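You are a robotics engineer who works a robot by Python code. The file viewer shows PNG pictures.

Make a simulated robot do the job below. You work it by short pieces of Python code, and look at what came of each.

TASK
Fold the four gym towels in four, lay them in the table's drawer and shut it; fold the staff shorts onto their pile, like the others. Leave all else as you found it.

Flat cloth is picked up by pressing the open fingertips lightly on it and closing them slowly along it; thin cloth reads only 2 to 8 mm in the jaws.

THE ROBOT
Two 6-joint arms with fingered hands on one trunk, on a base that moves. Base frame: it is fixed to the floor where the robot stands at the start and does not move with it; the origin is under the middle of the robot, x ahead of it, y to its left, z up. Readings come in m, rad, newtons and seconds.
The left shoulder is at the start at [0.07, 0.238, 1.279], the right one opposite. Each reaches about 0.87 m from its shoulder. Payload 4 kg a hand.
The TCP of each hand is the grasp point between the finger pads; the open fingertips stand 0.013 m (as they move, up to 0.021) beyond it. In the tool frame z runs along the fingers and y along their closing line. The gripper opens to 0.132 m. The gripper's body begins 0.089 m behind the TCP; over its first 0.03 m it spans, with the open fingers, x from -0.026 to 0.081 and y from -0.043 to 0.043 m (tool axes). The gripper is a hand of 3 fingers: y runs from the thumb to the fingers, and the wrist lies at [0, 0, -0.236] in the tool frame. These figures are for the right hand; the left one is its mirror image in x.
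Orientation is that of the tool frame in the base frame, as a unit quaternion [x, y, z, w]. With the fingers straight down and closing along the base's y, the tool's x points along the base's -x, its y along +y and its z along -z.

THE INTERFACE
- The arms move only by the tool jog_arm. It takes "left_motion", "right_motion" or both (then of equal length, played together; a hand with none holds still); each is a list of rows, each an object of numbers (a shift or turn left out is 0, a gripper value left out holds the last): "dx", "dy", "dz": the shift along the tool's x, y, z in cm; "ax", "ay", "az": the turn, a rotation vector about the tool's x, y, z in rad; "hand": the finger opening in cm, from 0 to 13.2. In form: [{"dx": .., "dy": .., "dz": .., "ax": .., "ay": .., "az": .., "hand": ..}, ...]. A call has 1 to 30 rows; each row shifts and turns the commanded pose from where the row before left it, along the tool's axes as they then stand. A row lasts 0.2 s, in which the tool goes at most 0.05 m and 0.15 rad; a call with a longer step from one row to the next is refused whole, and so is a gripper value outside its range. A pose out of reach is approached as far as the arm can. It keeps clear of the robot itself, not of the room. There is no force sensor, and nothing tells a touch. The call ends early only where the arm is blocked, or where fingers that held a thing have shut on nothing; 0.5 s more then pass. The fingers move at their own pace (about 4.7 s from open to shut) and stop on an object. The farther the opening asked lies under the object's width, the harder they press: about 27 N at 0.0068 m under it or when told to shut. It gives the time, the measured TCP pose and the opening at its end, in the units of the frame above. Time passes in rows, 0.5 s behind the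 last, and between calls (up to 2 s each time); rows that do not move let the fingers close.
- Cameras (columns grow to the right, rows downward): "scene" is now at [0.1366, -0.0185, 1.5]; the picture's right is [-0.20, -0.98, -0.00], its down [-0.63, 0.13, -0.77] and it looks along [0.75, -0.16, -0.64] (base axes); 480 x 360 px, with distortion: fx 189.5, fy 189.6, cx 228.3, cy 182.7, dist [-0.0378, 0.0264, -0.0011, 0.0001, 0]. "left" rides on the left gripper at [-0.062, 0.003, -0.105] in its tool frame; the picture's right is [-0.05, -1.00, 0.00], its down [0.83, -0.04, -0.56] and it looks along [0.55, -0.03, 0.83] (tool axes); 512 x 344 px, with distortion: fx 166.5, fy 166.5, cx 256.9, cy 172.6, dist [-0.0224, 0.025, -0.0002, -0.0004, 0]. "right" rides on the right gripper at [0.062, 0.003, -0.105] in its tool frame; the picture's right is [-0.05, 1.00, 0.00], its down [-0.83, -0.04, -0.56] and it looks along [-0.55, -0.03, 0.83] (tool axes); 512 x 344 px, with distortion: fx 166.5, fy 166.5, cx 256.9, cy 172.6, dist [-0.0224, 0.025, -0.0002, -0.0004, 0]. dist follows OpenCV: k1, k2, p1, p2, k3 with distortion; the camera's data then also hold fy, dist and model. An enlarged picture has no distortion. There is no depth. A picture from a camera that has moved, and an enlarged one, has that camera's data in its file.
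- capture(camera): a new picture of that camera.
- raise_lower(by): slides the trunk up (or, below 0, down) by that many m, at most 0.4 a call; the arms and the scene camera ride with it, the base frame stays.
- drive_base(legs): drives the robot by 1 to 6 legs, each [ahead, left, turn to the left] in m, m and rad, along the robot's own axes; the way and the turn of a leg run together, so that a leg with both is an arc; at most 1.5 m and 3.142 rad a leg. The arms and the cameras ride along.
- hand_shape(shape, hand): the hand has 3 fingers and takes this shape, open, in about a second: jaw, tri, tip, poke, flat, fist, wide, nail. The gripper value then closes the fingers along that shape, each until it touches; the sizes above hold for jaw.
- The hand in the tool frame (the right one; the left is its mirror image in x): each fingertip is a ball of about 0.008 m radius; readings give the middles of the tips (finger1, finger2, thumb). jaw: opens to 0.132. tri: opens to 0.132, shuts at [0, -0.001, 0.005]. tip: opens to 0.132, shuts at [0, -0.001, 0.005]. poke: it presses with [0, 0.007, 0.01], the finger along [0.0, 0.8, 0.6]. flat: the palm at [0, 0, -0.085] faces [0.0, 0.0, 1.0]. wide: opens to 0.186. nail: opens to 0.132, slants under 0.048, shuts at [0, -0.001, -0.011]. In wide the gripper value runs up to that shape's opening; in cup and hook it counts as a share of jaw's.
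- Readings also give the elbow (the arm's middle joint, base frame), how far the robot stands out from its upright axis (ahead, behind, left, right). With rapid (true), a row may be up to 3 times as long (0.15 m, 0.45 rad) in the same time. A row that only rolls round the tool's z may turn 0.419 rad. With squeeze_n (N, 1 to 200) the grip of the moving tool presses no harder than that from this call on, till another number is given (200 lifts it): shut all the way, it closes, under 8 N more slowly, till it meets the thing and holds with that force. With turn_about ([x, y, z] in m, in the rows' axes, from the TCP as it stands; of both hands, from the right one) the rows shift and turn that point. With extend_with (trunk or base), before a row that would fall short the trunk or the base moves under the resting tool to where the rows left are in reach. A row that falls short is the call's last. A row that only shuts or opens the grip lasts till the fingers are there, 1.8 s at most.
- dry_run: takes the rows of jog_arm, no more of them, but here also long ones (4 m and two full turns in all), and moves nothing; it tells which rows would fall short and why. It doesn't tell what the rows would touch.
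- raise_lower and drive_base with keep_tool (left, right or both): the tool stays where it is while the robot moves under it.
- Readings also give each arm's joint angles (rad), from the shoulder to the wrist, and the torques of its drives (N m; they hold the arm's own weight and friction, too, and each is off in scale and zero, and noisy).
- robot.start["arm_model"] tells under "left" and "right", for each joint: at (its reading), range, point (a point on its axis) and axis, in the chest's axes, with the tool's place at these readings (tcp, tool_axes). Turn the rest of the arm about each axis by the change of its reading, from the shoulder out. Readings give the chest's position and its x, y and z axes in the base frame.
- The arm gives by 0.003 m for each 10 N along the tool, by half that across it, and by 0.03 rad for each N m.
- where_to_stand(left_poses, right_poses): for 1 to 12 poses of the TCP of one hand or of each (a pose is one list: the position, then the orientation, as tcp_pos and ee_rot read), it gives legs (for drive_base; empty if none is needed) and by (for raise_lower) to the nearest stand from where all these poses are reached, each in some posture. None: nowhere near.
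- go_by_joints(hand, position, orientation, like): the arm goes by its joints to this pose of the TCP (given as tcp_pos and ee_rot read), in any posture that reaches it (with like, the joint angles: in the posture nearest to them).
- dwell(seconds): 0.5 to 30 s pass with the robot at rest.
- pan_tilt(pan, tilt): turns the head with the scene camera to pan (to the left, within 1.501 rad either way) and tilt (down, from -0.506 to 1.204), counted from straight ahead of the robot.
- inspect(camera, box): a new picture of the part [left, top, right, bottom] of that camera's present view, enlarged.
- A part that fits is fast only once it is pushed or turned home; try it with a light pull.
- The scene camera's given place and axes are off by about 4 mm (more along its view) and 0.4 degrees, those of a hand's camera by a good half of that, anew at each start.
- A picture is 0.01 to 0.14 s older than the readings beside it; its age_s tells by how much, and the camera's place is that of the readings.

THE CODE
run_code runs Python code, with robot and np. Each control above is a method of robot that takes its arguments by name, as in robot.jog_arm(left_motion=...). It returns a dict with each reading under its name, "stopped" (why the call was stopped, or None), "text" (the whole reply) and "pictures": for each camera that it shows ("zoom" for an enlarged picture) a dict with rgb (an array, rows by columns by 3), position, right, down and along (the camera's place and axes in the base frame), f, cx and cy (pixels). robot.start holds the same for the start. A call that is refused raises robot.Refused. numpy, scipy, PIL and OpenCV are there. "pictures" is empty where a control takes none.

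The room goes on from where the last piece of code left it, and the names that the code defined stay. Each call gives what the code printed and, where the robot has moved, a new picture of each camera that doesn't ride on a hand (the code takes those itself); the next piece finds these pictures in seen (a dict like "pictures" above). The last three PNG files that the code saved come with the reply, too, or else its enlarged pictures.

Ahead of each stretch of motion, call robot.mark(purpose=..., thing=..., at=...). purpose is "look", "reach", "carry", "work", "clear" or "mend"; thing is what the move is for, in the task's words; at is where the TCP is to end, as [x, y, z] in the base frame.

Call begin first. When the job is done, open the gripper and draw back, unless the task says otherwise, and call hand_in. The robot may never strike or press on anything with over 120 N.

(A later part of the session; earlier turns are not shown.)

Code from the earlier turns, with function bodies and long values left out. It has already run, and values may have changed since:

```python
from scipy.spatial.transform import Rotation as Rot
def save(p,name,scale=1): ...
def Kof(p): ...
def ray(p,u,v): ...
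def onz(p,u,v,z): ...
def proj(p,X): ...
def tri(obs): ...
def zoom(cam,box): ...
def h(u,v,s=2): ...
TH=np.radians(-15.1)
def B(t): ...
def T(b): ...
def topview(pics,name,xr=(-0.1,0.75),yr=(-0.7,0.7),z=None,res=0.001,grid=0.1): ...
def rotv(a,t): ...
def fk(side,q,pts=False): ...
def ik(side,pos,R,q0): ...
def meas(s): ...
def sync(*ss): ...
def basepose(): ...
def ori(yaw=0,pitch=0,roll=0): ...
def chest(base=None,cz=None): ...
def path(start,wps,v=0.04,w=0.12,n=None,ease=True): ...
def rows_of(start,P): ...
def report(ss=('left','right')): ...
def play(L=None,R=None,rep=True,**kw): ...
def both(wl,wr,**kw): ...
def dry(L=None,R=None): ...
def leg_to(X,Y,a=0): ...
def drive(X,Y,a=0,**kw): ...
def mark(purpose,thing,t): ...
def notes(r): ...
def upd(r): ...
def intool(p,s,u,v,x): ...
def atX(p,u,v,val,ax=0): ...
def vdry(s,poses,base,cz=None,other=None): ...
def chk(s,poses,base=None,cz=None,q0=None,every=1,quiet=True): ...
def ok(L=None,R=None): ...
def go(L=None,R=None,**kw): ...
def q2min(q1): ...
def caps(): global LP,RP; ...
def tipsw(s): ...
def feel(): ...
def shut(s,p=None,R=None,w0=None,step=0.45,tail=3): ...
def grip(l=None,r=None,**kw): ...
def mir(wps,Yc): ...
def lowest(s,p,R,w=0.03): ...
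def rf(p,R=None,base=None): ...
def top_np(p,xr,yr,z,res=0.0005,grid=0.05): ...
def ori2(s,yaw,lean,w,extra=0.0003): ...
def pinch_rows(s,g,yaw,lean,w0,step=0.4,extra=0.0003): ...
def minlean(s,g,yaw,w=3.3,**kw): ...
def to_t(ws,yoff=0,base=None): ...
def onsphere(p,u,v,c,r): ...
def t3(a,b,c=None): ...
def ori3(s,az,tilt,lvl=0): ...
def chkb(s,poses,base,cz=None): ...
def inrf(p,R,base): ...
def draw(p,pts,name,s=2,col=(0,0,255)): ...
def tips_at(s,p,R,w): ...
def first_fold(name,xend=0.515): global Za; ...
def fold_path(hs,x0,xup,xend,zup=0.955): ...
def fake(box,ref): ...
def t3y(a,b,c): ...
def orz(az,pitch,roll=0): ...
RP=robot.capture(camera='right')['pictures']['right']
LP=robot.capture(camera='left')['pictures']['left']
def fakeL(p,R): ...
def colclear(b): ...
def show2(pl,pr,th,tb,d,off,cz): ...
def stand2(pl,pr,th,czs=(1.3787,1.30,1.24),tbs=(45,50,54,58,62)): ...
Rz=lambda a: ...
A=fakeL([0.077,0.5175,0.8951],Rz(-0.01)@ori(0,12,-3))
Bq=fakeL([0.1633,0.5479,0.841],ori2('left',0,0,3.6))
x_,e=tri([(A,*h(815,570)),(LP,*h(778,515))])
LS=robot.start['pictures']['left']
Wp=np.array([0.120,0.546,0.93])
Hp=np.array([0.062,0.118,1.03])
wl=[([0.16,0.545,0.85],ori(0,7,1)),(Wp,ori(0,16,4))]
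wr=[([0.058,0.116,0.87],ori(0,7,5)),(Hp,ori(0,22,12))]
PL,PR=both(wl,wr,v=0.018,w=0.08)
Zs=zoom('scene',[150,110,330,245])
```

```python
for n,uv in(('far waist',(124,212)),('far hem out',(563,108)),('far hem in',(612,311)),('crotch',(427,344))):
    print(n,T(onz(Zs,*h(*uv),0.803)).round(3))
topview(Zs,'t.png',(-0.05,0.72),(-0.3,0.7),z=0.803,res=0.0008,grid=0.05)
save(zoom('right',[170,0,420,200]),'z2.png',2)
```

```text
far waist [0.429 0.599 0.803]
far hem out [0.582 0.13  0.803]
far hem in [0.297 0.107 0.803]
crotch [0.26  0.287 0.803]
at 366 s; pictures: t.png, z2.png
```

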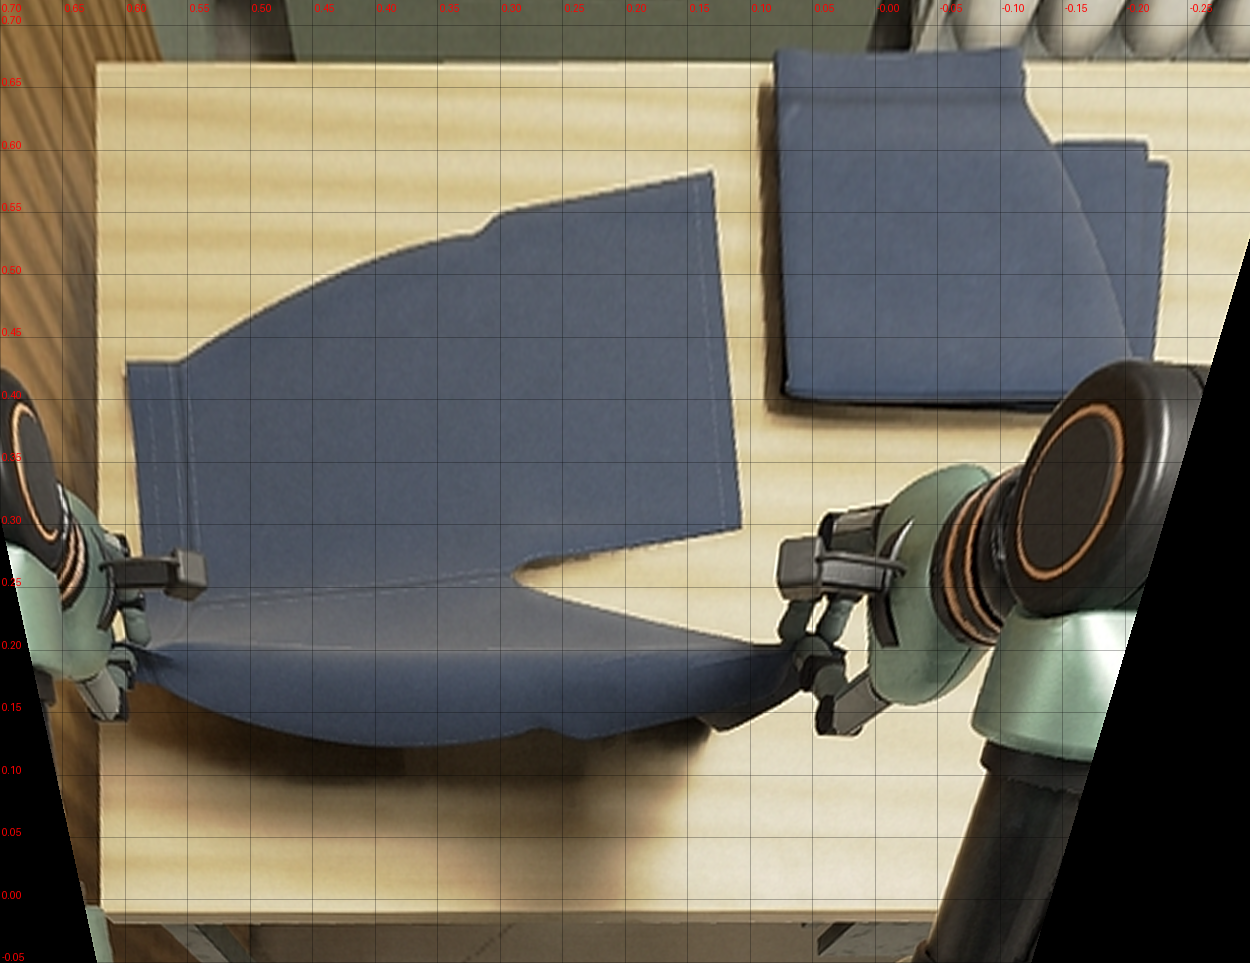

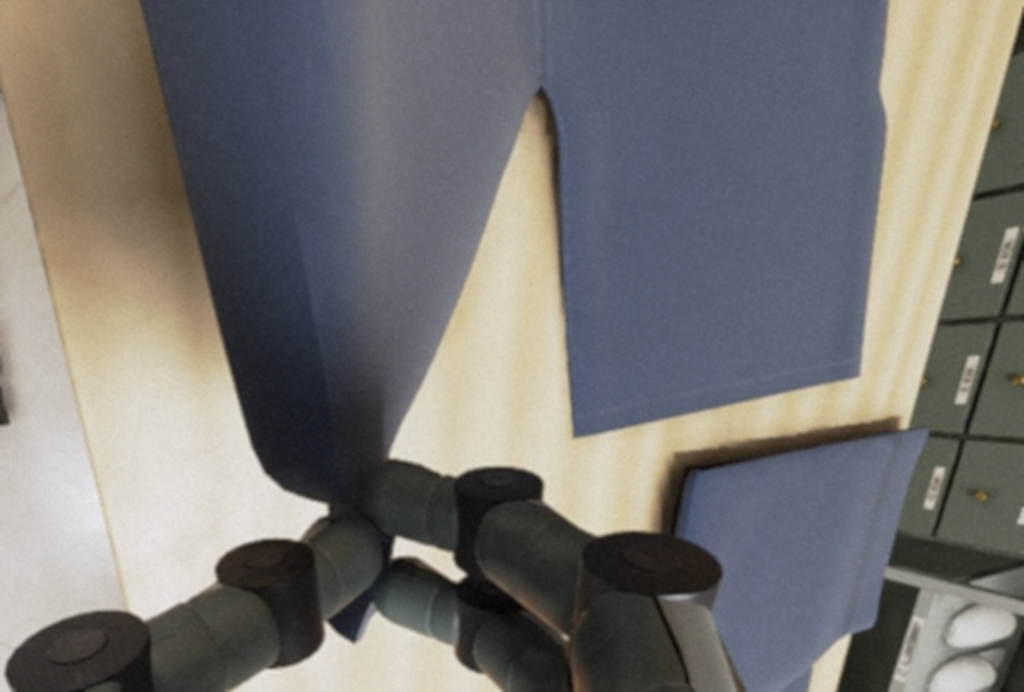

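```python
def leg_between(b,e):
    da=e[2]-b[2];d=Rot.from_euler('z',-b[2]).as_matrix()[:2,:2]@(np.array(e[:2])-np.array(b[:2]))
    if abs(da)>1e-4:
        V=np.array([[np.sin(da),-(1-np.cos(da))],[1-np.cos(da),np.sin(da)]])/da;d=np.linalg.solve(V,d)
    return [float(d[0]),float(d[1]),float(da)]
b0=basepose();b1=b0+[-0.115,0,0]
pole=np.array([0.114,0.583]);da=np.radians(-20.5)
b2=np.r_[pole+Rz(da)[:2,:2]@(b1[:2]-pole),b1[2]+da];print(b1,b2)
Hn=rf(inrf(meas('right')[0],np.eye(3),b0)[0],None,b2);print(Hn,rf(inrf(meas('left')[0],np.eye(3),b0)[0],None,b2))
mark('work','staff shorts',Hn)
r=upd(robot.drive_base(legs=[leg_between(b0,b1),leg_between(b1,b2)]));sync();print(r.get('stopped'));report()
caps()
Zs=zoom('scene',[160,105,320,225]);save(Zs,'z1.png',2)
topview(Zs,'t.png',(-0.15,0.72),(-0.3,0.7),z=0.803,res=0.0008,grid=0.05)
```

```text
[-0.5237  0.2999 -0.0075] [-0.5824  0.5412 -0.3652]
[-0.2048  0.2064  1.0296] [-0.001   0.5873  0.9302]
None
left pos [-0.0014  0.5888  0.9301] err mm [0. 0. 0.] rot [0. 0. 0.] w 0.0107 q [ 0.17 -0.01  1.79 -0.08 -1.68 -0.  ]
right pos [-0.2051  0.2076  1.0299] err mm [0. 0. 0.] rot [0. 0. 0.] w 0.007 q [ 0.07 -0.07  2.22  0.15 -1.9   0.02]
base [-0.5817  0.5416 -0.3655] chest z 1.3787 t 369.6
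at 371 s; pictures: scene, r.png, z1.png, t.png
```

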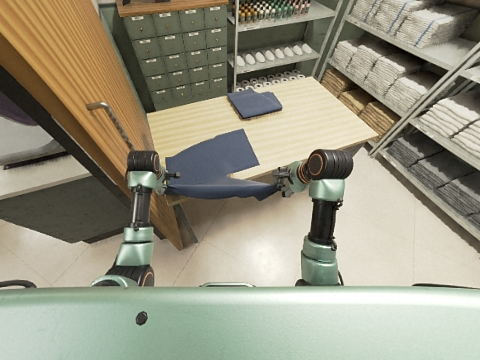

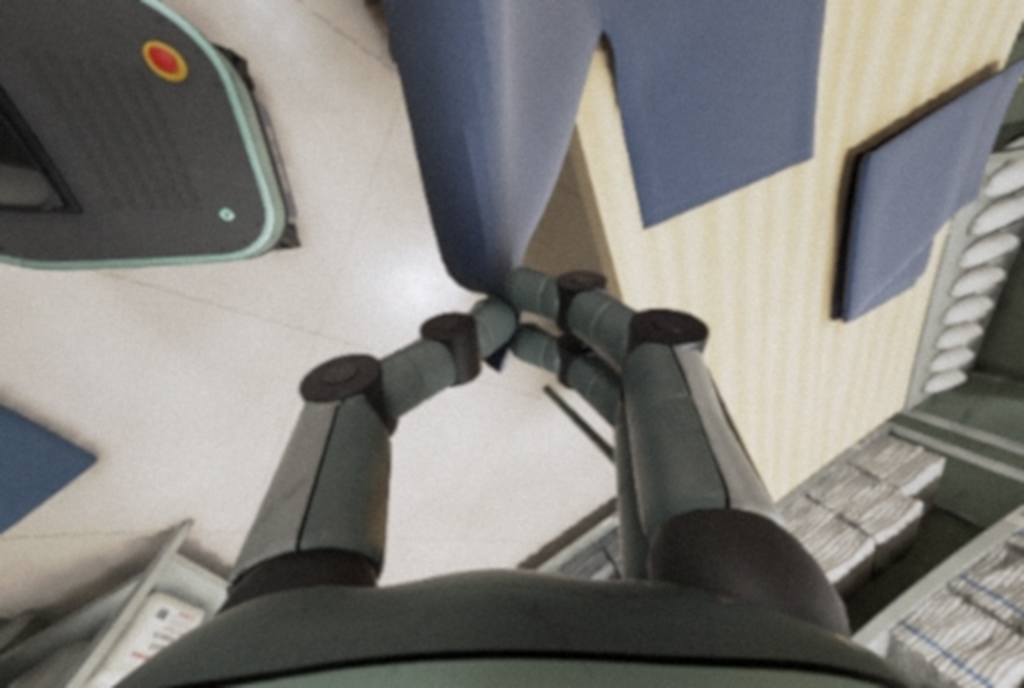

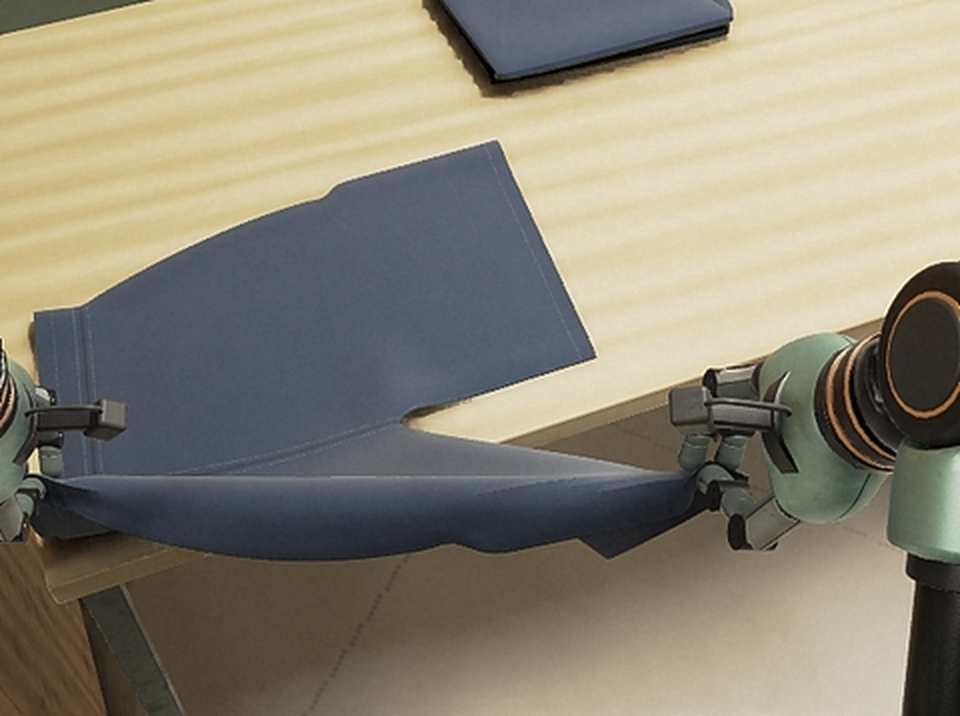

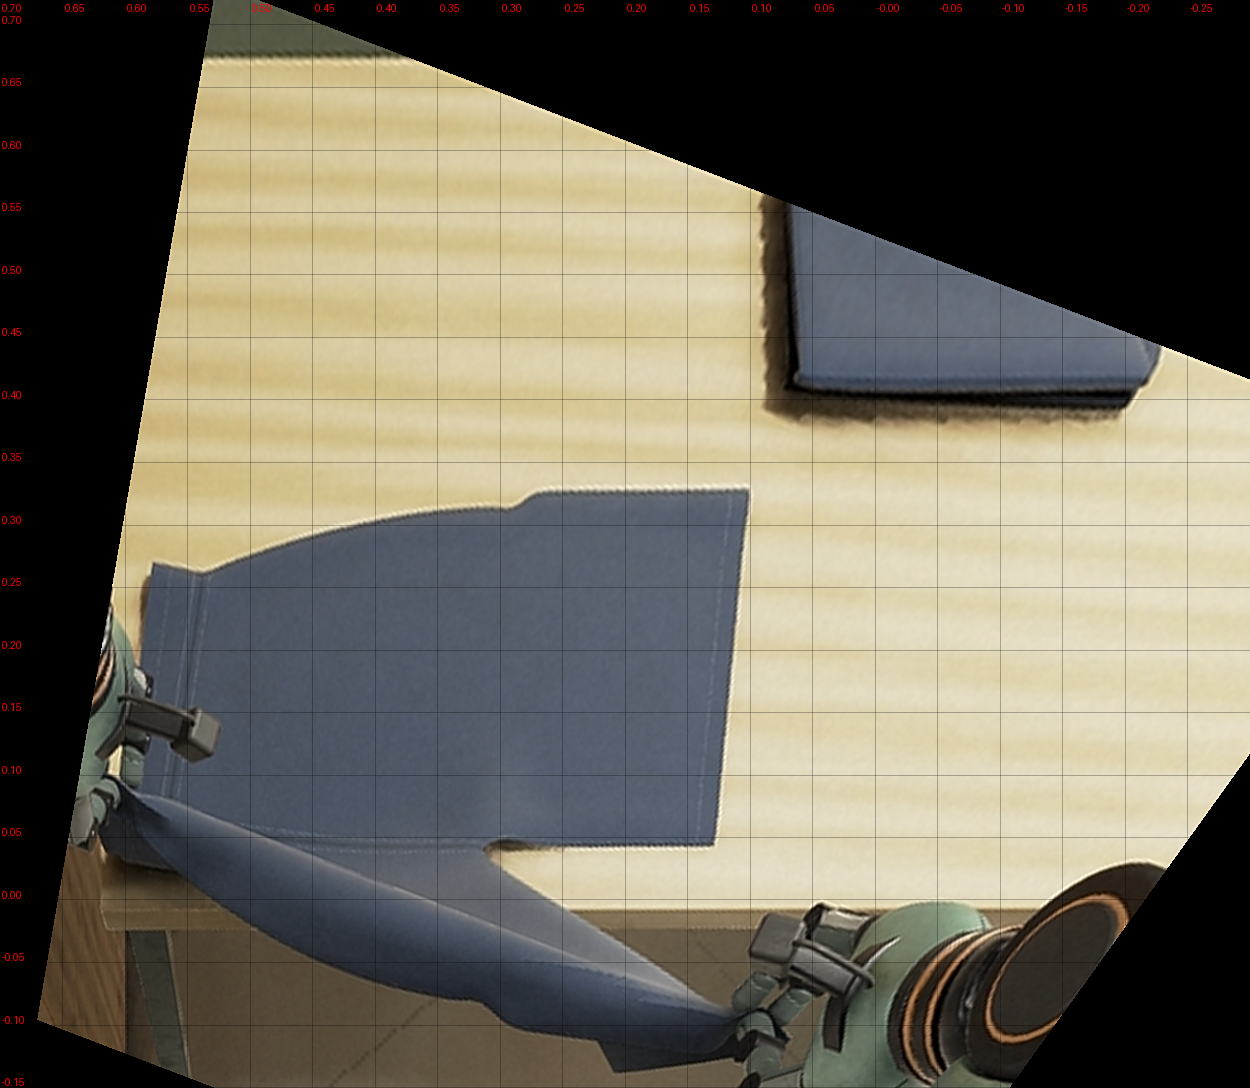

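```python
b0=basepose();b2=np.array([-0.338,0.25,np.radians(7)])
Wn=rf(inrf(meas('left')[0],np.eye(3),b0)[0],None,b2);Hn=rf(inrf(meas('right')[0],np.eye(3),b0)[0],None,b2);print(Wn,Hn)
mark('work','staff shorts',Hn)
r=drive(*b2);print(r.get('stopped'));report()
caps()
Zs=zoom('scene',[150,125,330,260]);save(Zs,'z1.png',2)
```

```text
[0.1526 0.5636 0.9301] [0.1512 0.1314 1.0299]
base [-0.3335  0.2501  0.1135]
None
left pos [0.1566 0.5588 0.9303] err mm [0. 0. 0.] rot [0. 0. 0.] w 0.0095 q [ 0.17 -0.01  1.79 -0.08 -1.68 -0.  ]
right pos [0.153  0.1267 1.0295] err mm [0. 0. 0.] rot [0. 0. 0.] w 0.007 q [ 0.07 -0.07  2.22  0.15 -1.9   0.02]
base [-0.3335  0.2501  0.1135] chest z 1.3787 t 373.9
at 374 s; pictures: scene, l.png, r.png, z1.png
```

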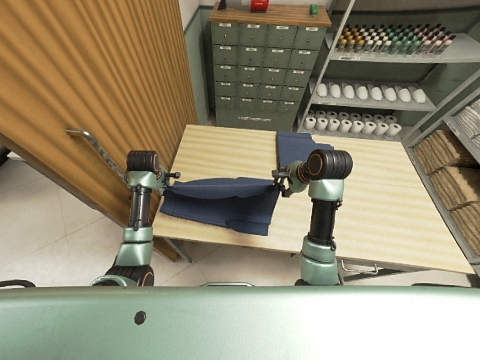

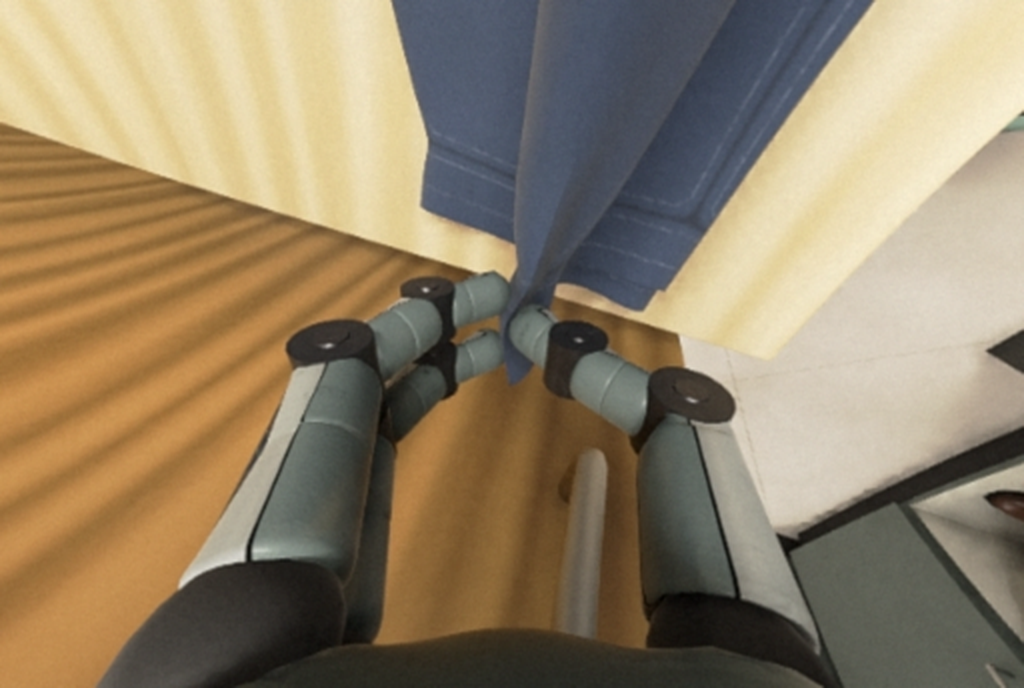

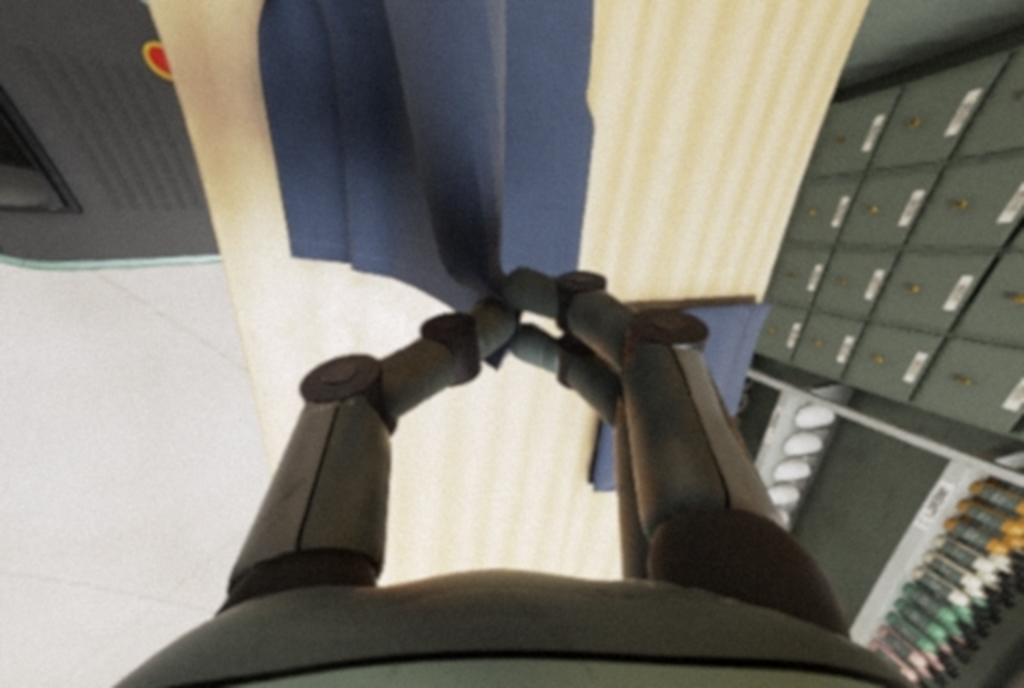

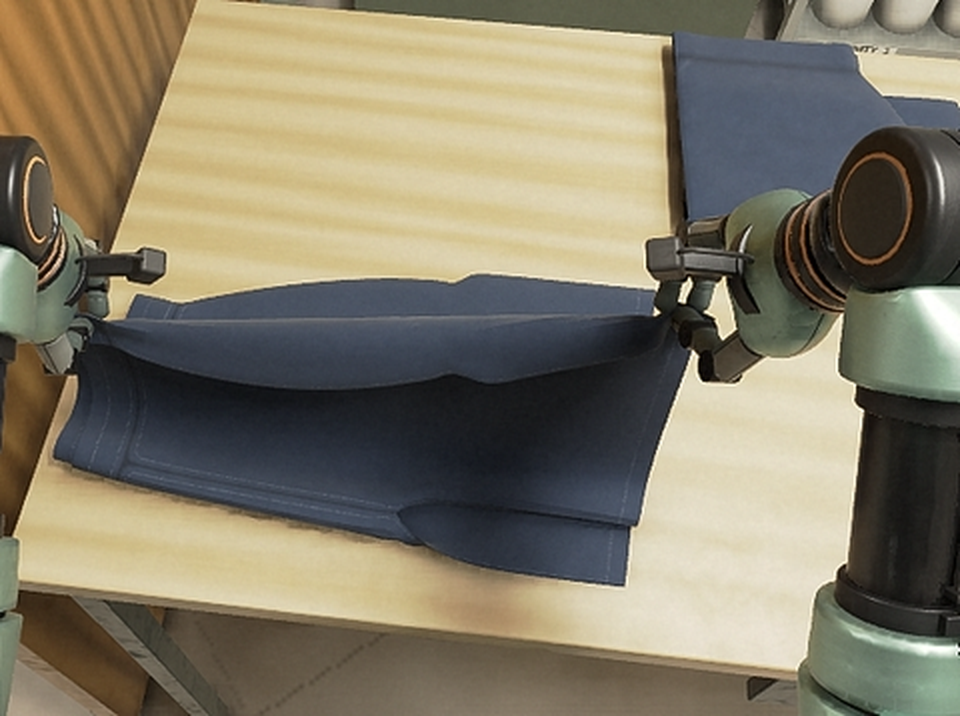

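```python
print('scene waist',T(onz(Zs,*h(135,295),0.803)).round(3),'hem in',T(onz(Zs,*h(625,586),0.803)).round(3),'wc',T(onz(Zs,*h(54,458),0.808)).round(3))
print('L waist corner',T(onz(LP,*h(420,207),0.807)).round(3),T(onz(LP,*h(428,138),0.807)).round(3),'fold',T(onz(LP,*h(648,310),0.815)).round(3))
print('R hem in',T(onz(RP,*h(293,256),0.802)).round(3),'outer edge',T(onz(RP,*h(578,270),0.802)).round(3),T(onz(RP,*h(594,130),0.802)).round(3), 'hem',T(onz(RP,*h(350,262),0.802)).round(3))
Wf=np.array([0.211,0.551,0.826]);Hf=np.array([0.274,0.123,0.826])
for cz in(1.3787,1.30,1.24):
  for pt in(0,-10,-20):
    print(cz,pt,chk('left',[(Wf,orz(-5,pt,0))],cz=cz),'|',chk('right',[(Hf,orz(-5,pt,0))],cz=cz))
```

```text
scene waist [0.261 0.584 0.803] hem in [0.041 0.13  0.803] wc [0.091 0.606 0.808]
L waist corner [0.26  0.573 0.807] [0.255 0.529 0.807] fold [0.087 0.596 0.815]
R hem in [0.04  0.127 0.802] outer edge [0.32  0.12  0.802] [0.319 0.26  0.802] hem [0.083 0.123 0.802]
1.3787 0 err 0.000 lim 0.40 body 0.22 step 0.00 | err 0.000 lim 0.33 body 0.17 step 0.00
1.3787 -10 err 0.000 lim 0.38 body 0.27 step 0.00 | err 0.004 lim 0.15 body 0.27 step 0.00
1.3787 -20 err 0.026 lim 0.15 body 0.30 step 0.00 | err 0.035 lim 0.15 body 0.29 step 0.00
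1.3 0 err 0.000 lim 0.27 body 0.21 step 0.00 | err 0.000 lim 0.30 body 0.15 step 0.00
1.3 -10 err 0.000 lim 0.22 body 0.24 step 0.00 | err 0.000 lim 0.27 body 0.22 step 0.00
1.3 -20 err 0.000 lim 0.32 body 0.30 step 0.00 | err 0.007 lim 0.15 body 0.32 step 0.00
1.24 0 err 0.000 lim 0.10 body 0.22 step 0.00 | err 0.000 lim 0.13 body 0.15 step 0.00
1.24 -10 err 0.000 lim 0.04 body 0.24 step 0.00 | err 0.000 lim 0.08 body 0.21 step 0.00
1.24 -20 err 0.000 lim 0.04 body 0.28 step 0.00 | err 0.000 lim 0.12 body 0.29 step 0.00
at 374 s; pictures: none, as the robot has not moved
```

```python
Wf=np.array([0.207,0.555,0.828]);Hf=np.array([0.271,0.128,0.828])
wl=[([0.175,0.558,0.90],orz(2,6,3)),([0.197,0.556,0.858],orz(-3,-4,1)),(Wf,orz(-5,-9,0))]
wr=[([0.212,0.129,0.945],orz(2,9,8)),([0.256,0.129,0.868],orz(-3,-2,3)),(Hf,orz(-5,-7,0))]
PL,PR=both(wl,wr,v=0.02,w=0.08)
print(len(PL),chk('left',PL),chk('right',PR))
mark('work','staff shorts',Hf)
go(PL,PR)
caps()
Zs=zoom('scene',[150,125,330,260]);save(Zs,'z1.png',2)
```

```text
14 err 0.000 lim 0.29 body 0.15 step 0.14 err 0.000 lim 0.11 body 0.08 step 0.21
left pos [0.2068 0.5556 0.8284] err mm [-0.2  0.6  0.4] rot [-0.    -0.     0.002] w 0.0085 q [ 0.71 -0.01  0.66 -0.04 -1.52 -0.19]
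right pos [0.2713 0.1282 0.8292] err mm [0.3 0.2 1.2] rot [ 0.002 -0.001  0.002] w 0.0067 q [ 0.76 -0.07  0.57 -0.02 -1.45  0.26]
base [-0.3335  0.2501  0.1135] chest z 1.3787 t 377.3
at 377 s; pictures: scene, l.png, r.png, z1.png
```

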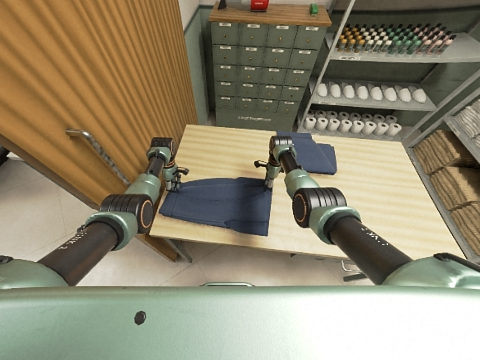

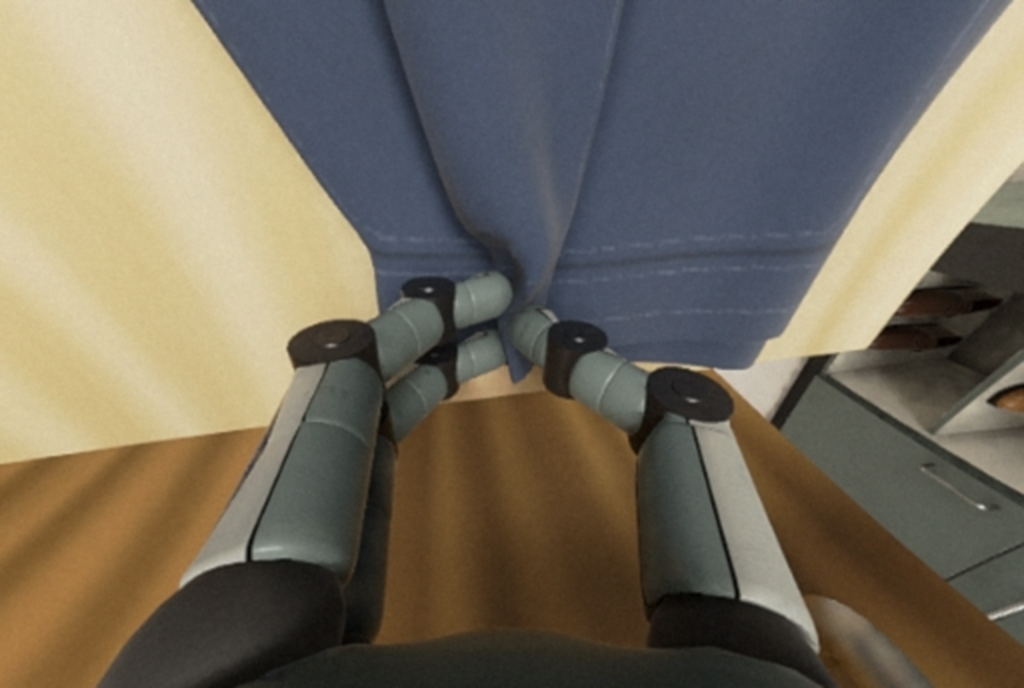

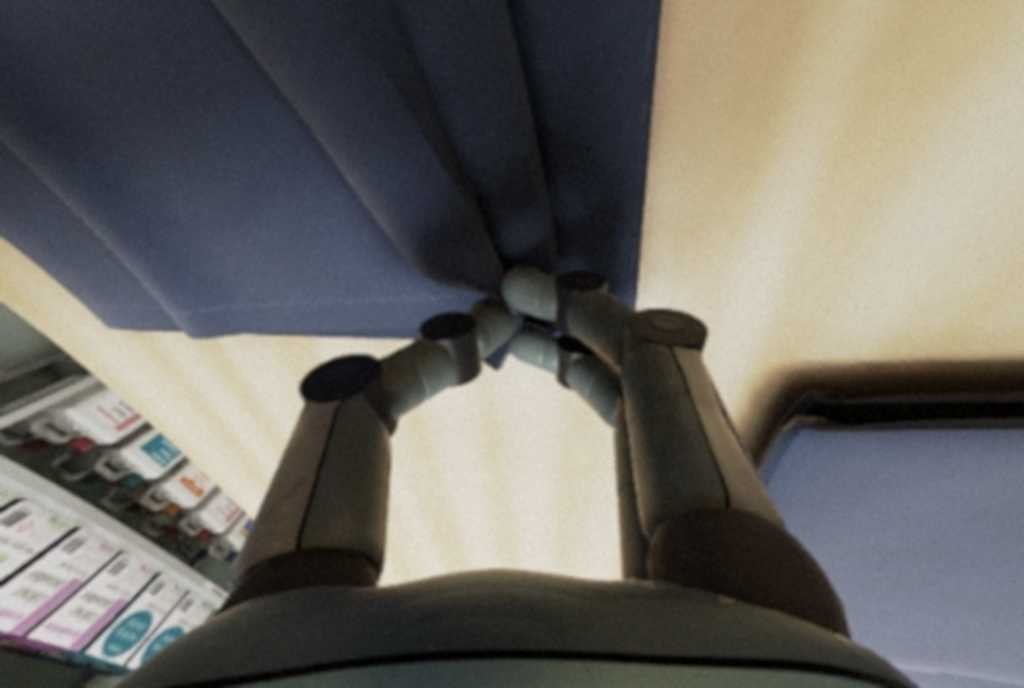

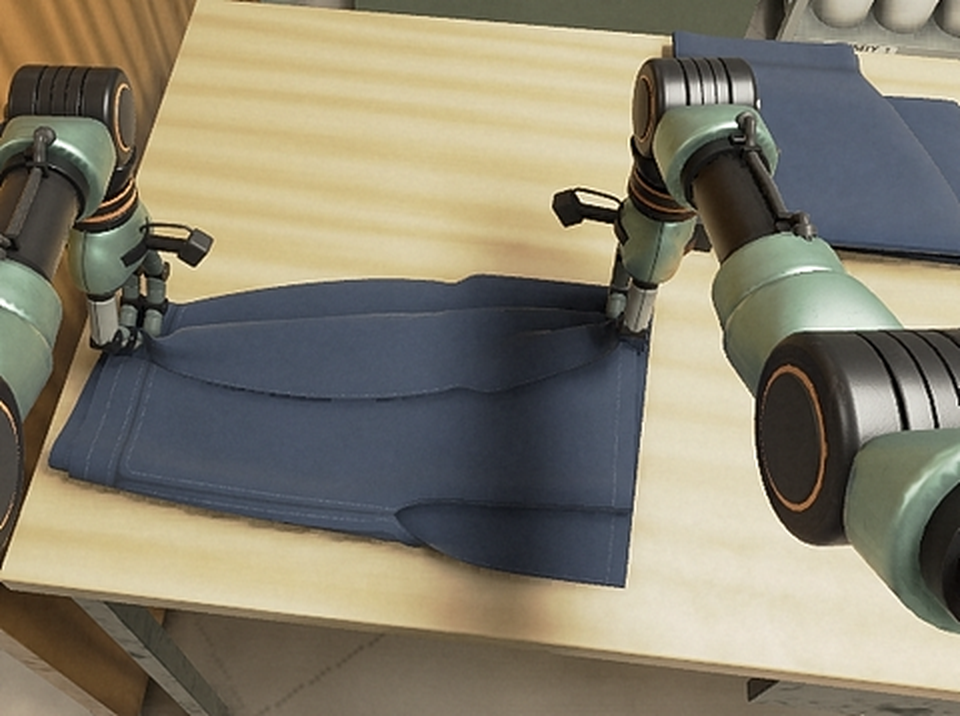

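```python
topview(Zs,'t.png',(-0.05,0.42),(0.02,0.66),z=0.807,res=0.0005,grid=0.05)
save(zoom('scene',[225,170,285,240]),'z1.png',2)
save(zoom('scene',[152,170,212,230]),'z2.png',2)
```

```text
at 377 s; pictures: t.png, z1.png, z2.png
```

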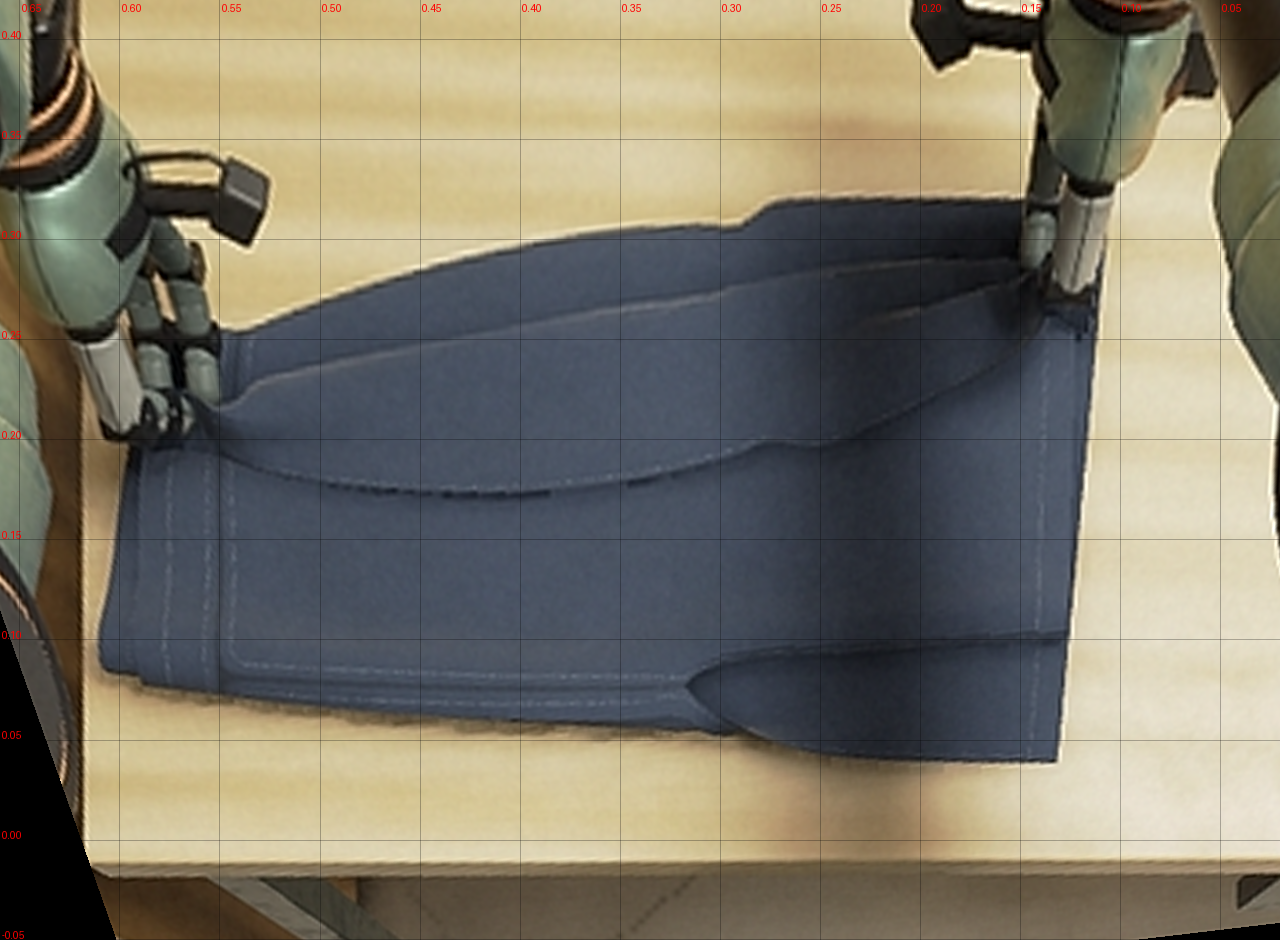

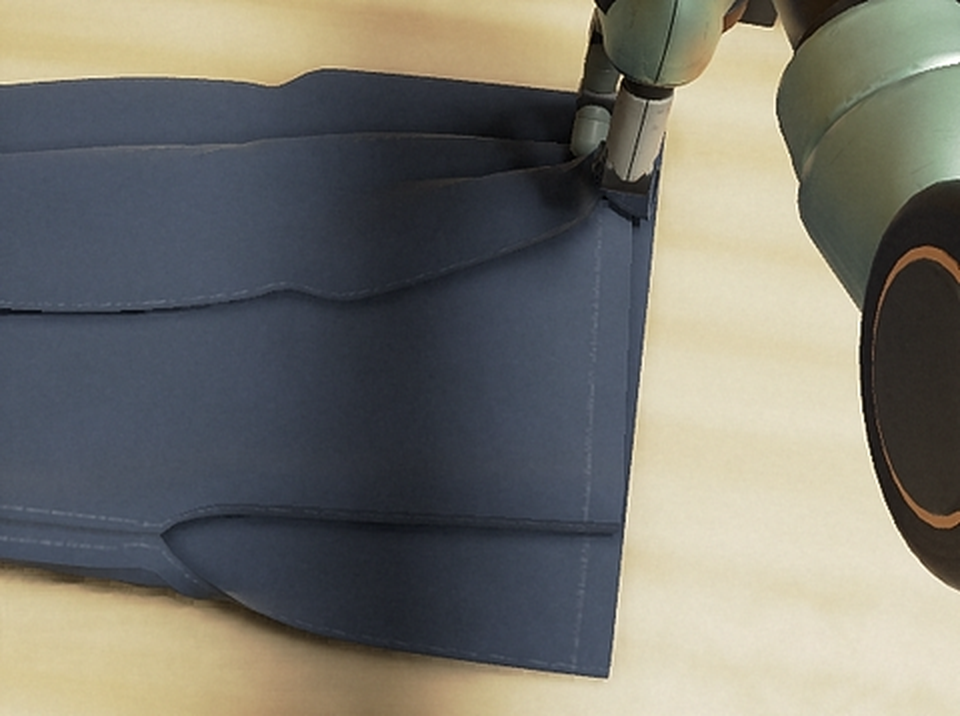

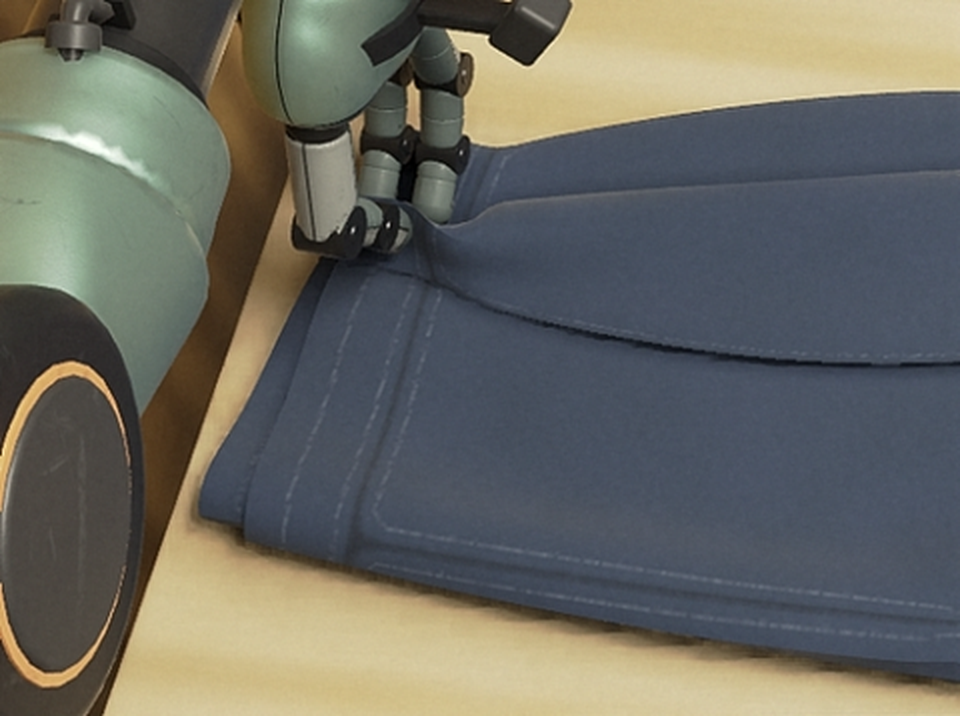

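```python
qR=[0.07,-0.07,0,2.22,0.15,-1.9,0.02];qL=[0.17,-0.01,0,1.79,-0.08,-1.68,0]
for X_ in(0.10,0.05,0.0,-0.03):
    for z in(1.0,1.03):
        out=[]
        for pt,ro in((25,15),(32,15),(32,25),(40,20)):
            t=chk('right',[(np.array([X_,0.135,z]),orz(3,pt,ro))],q0=qR).split();out.append('%d/%d e%s l%s b%s'%(pt,ro,t[1],t[3],t[5]))
        print(X_,z,out)
for X_ in(0.10,0.05,0.02):
    print('L',X_,[chk('left',[(np.array([X_,0.565,0.93]),orz(3,pt,4))],q0=qL)[:29] for pt in(10,20)])
```

```text
0.1 1.0 ['25/15 e0.000 l0.16 b0.01', '32/15 e0.000 l0.12 b-0.02', '32/25 e0.000 l0.16 b0.32', '40/20 e0.000 l0.12 b0.15']
0.1 1.03 ['25/15 e0.000 l0.11 b-0.01', '32/15 e0.000 l0.06 b-0.04', '32/25 e0.000 l0.10 b0.35', '40/20 e0.000 l0.05 b0.15']
0.05 1.0 ['25/15 e0.000 l0.03 b-0.11', '32/15 e0.000 l0.00 b-0.15', '32/25 e0.000 l0.04 b0.31', '40/20 e0.000 l0.01 b0.08']
0.05 1.03 ['25/15 e0.010 l0.00 b-0.13', '32/15 e0.020 l0.00 b-0.16', '32/25 e0.009 l0.00 b0.36', '40/20 e0.020 l0.00 b0.11']
0.0 1.0 ['25/15 e0.025 l0.00 b-0.22', '32/15 e0.029 l0.00 b-0.24', '32/25 e0.018 l0.00 b0.32', '40/20 e0.021 l0.00 b0.03']
0.0 1.03 ['25/15 e0.045 l0.00 b-0.24', '32/15 e0.053 l0.00 b-0.24', '32/25 e0.041 l0.00 b0.43', '40/20 e0.047 l0.00 b0.09']
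-0.03 1.0 ['25/15 e0.043 l0.00 b-0.24', '32/15 e0.044 l0.00 b-0.24', '32/25 e0.032 l0.00 b0.33', '40/20 e0.031 l0.00 b-0.01']
-0.03 1.03 ['25/15 e0.065 l0.00 b-0.24', '32/15 e0.070 l0.00 b-0.24', '32/25 e0.056 l0.00 b0.47', '40/20 e0.057 l0.00 b0.03']
L 0.1 ['err 0.000 lim 0.20 body 0.20 ', 'err 0.000 lim 0.39 body 0.22 ']
L 0.05 ['err 0.000 lim 0.18 body 0.25 ', 'err 0.000 lim 0.34 body 0.27 ']
L 0.02 ['err 0.000 lim 0.19 body 0.28 ', 'err 0.000 lim 0.26 body 0.32 ']
at 377 s; pictures: none, as the robot has not moved
```

```python
wl=[([0.192,0.559,0.868],orz(-2,0,1)),([0.150,0.562,0.928],orz(3,12,4))]
wr=[([0.25,0.126,0.885],orz(-3,0,3)),([0.205,0.127,0.975],orz(1,12,9)),([0.155,0.130,1.04],orz(4,23,13))]
PL,PR=both(wl,wr,v=0.026,w=0.1)
print(len(PL),chk('left',PL),chk('right',PR))
mark('mend','staff shorts',[0.0,0.15,1.04])
go(PL,PR)
b0=basepose()
Wr=inrf(meas('left')[0],np.eye(3),b0)[0];Hr=inrf(meas('right')[0],np.eye(3),b0)[0]
hd=np.arctan2(0.568-0.148,0.035+0.008)-np.arctan2(*(Wr-Hr)[[1,0]])
b2=np.r_[np.array([-0.008,0.145])-Rz(hd)[:2,:2]@Hr[:2],hd];print(b2,rf(Wr,None,b2),rf(Hr,None,b2))
drive(*b2);report()
caps()
Zs=zoom('scene',[150,110,330,245]);save(Zs,'z1.png',2)
```

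```text
12 err 0.000 lim 0.27 body 0.17 step 0.16 err 0.000 lim 0.11 body 0.08 step 0.25
left pos [0.1501 0.562  0.9284] err mm [ 0.1 -0.   0.4] rot [-0.004 -0.003 -0.002] w 0.008 q [ 0.19  0.01  1.76 -0.04 -1.74 -0.07]
right pos [0.1546 0.1305 1.0402] err mm [-0.4  0.5  0.2] rot [-0.     0.004 -0.002] w 0.0067 q [ 0.08 -0.09  2.24  0.13 -1.91  0.06]
base [-0.3335  0.2501  0.1135] chest z 1.3787 t 380.2
[-0.4796  0.3185  0.0012] [0.0359 0.5742 0.9284] [-0.008   0.145   1.0402]
base [-0.4773  0.3165  0.0035]
left pos [0.0338 0.5738 0.9287] err mm [0. 0. 0.] rot [0. 0. 0.] w 0.008 q [ 0.19  0.01  1.76 -0.04 -1.74 -0.07]
right pos [-0.0101  0.1444  1.0405] err mm [0. 0. 0.] rot [0. 0. 0.] w 0.0067 q [ 0.07 -0.09  2.24  0.13 -1.9   0.06]
base [-0.4773  0.3165  0.0035] chest z 1.3787 t 382.3
at 383 s; pictures: scene, l.png, r.png, z1.png
```

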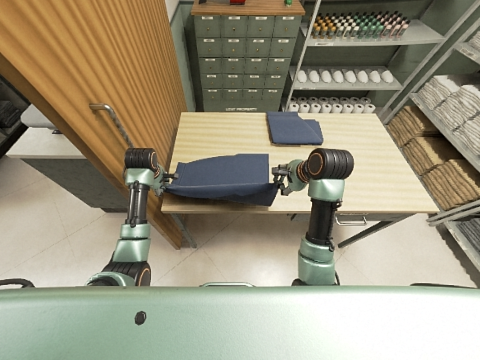

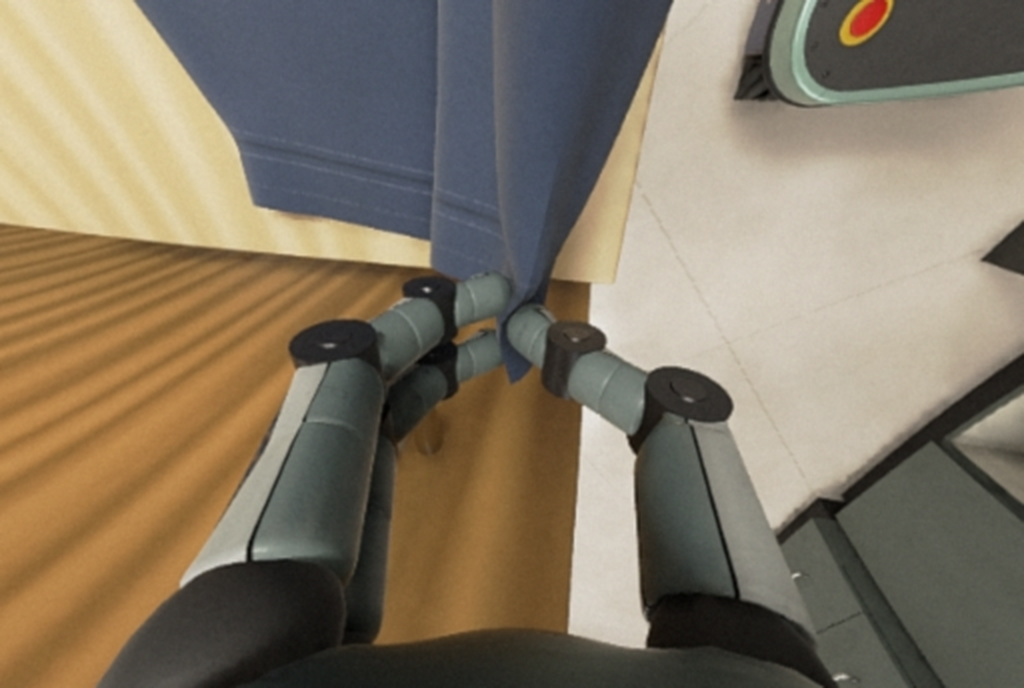

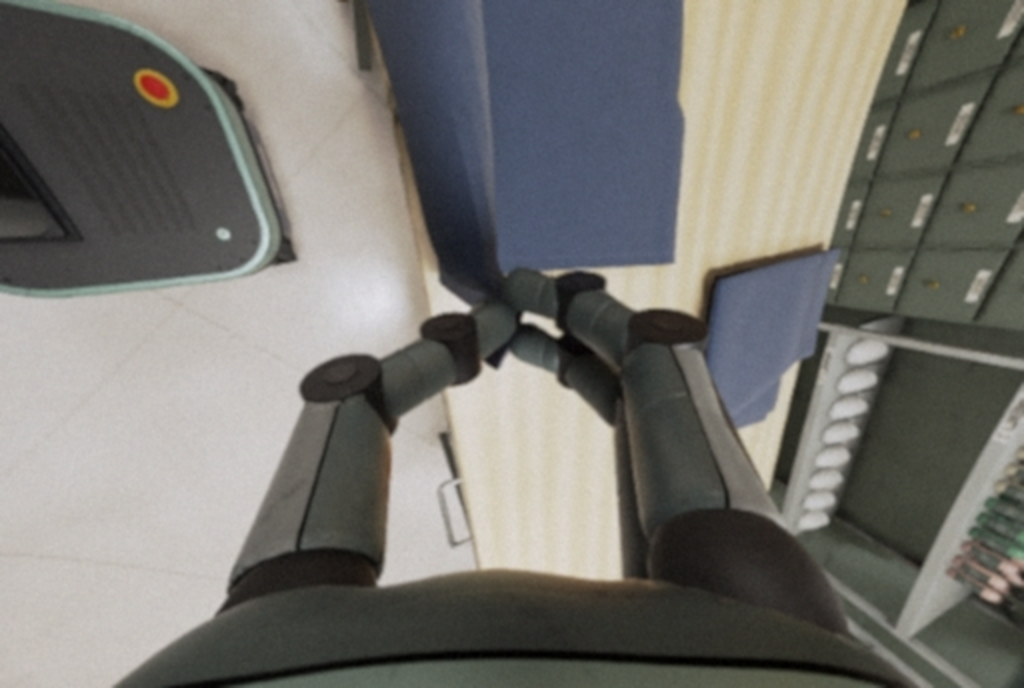

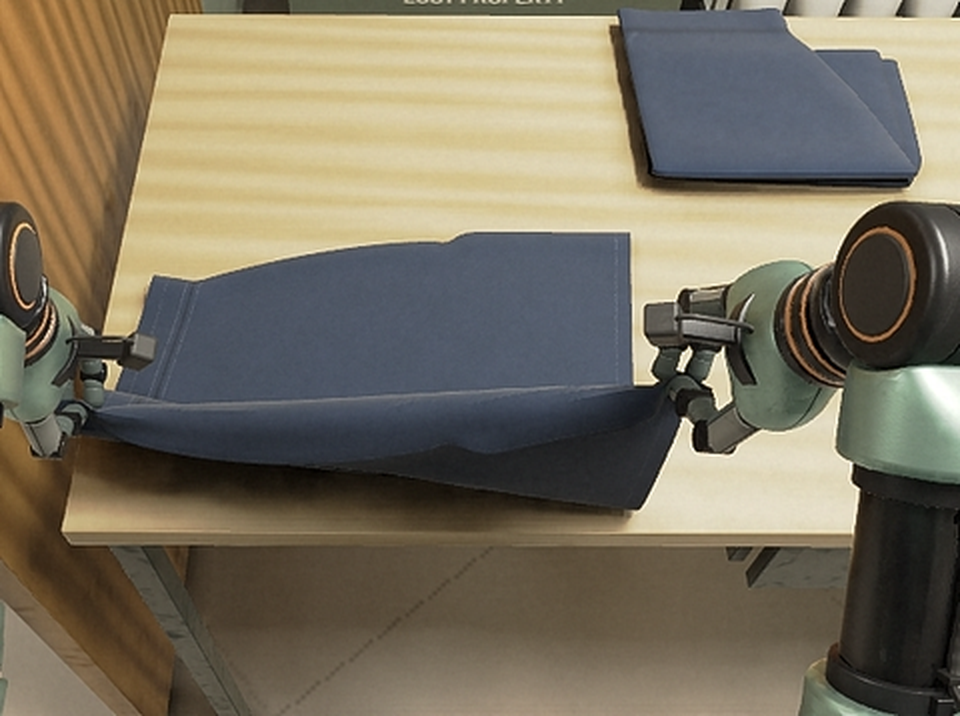

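```python
print([T(onz(LP,*h(433,265),z)).round(3) for z in(0.815,0.83)], T(onz(LP,*h(252,204),0.807)).round(3), T(onz(RP,*h(673,263),0.802)).round(3))
wl=[([0.036,0.573,0.975],orz(0,14,4))]
wr=[([-0.008,0.146,1.092],orz(-2,31,15))]
PL,PR=both(wl,wr,v=0.014,w=0.06)
print(len(PL),chk('left',PL),chk('right',PR))
go(PL,PR)
caps()
Zs=zoom('scene',[150,110,330,245]);save(Zs,'z1.png',2)
```

```text
[array([0.121, 0.604, 0.815]), array([0.113, 0.597, 0.83 ])] [0.267 0.571 0.807] [0.319 0.101 0.802]
5 err 0.000 lim 0.16 body 0.16 step 0.03 err 0.000 lim 0.10 body 0.08 step 0.03
left pos [0.0366 0.5718 0.9749] err mm [ 0.6 -1.2 -0.1] rot [0.004 0.001 0.001] w 0.008 q [ 0.22 -0.01  1.87 -0.08 -1.85 -0.03]
right pos [-0.0071  0.1453  1.0912] err mm [ 0.9 -0.7 -0.8] rot [-0.002  0.004  0.003] w 0.0067 q [ 0.09 -0.07  2.37  0.19 -1.91  0.07]
base [-0.4773  0.3165  0.0035] chest z 1.3787 t 384.5
at 386 s; pictures: scene, l.png, r.png, z1.png
```

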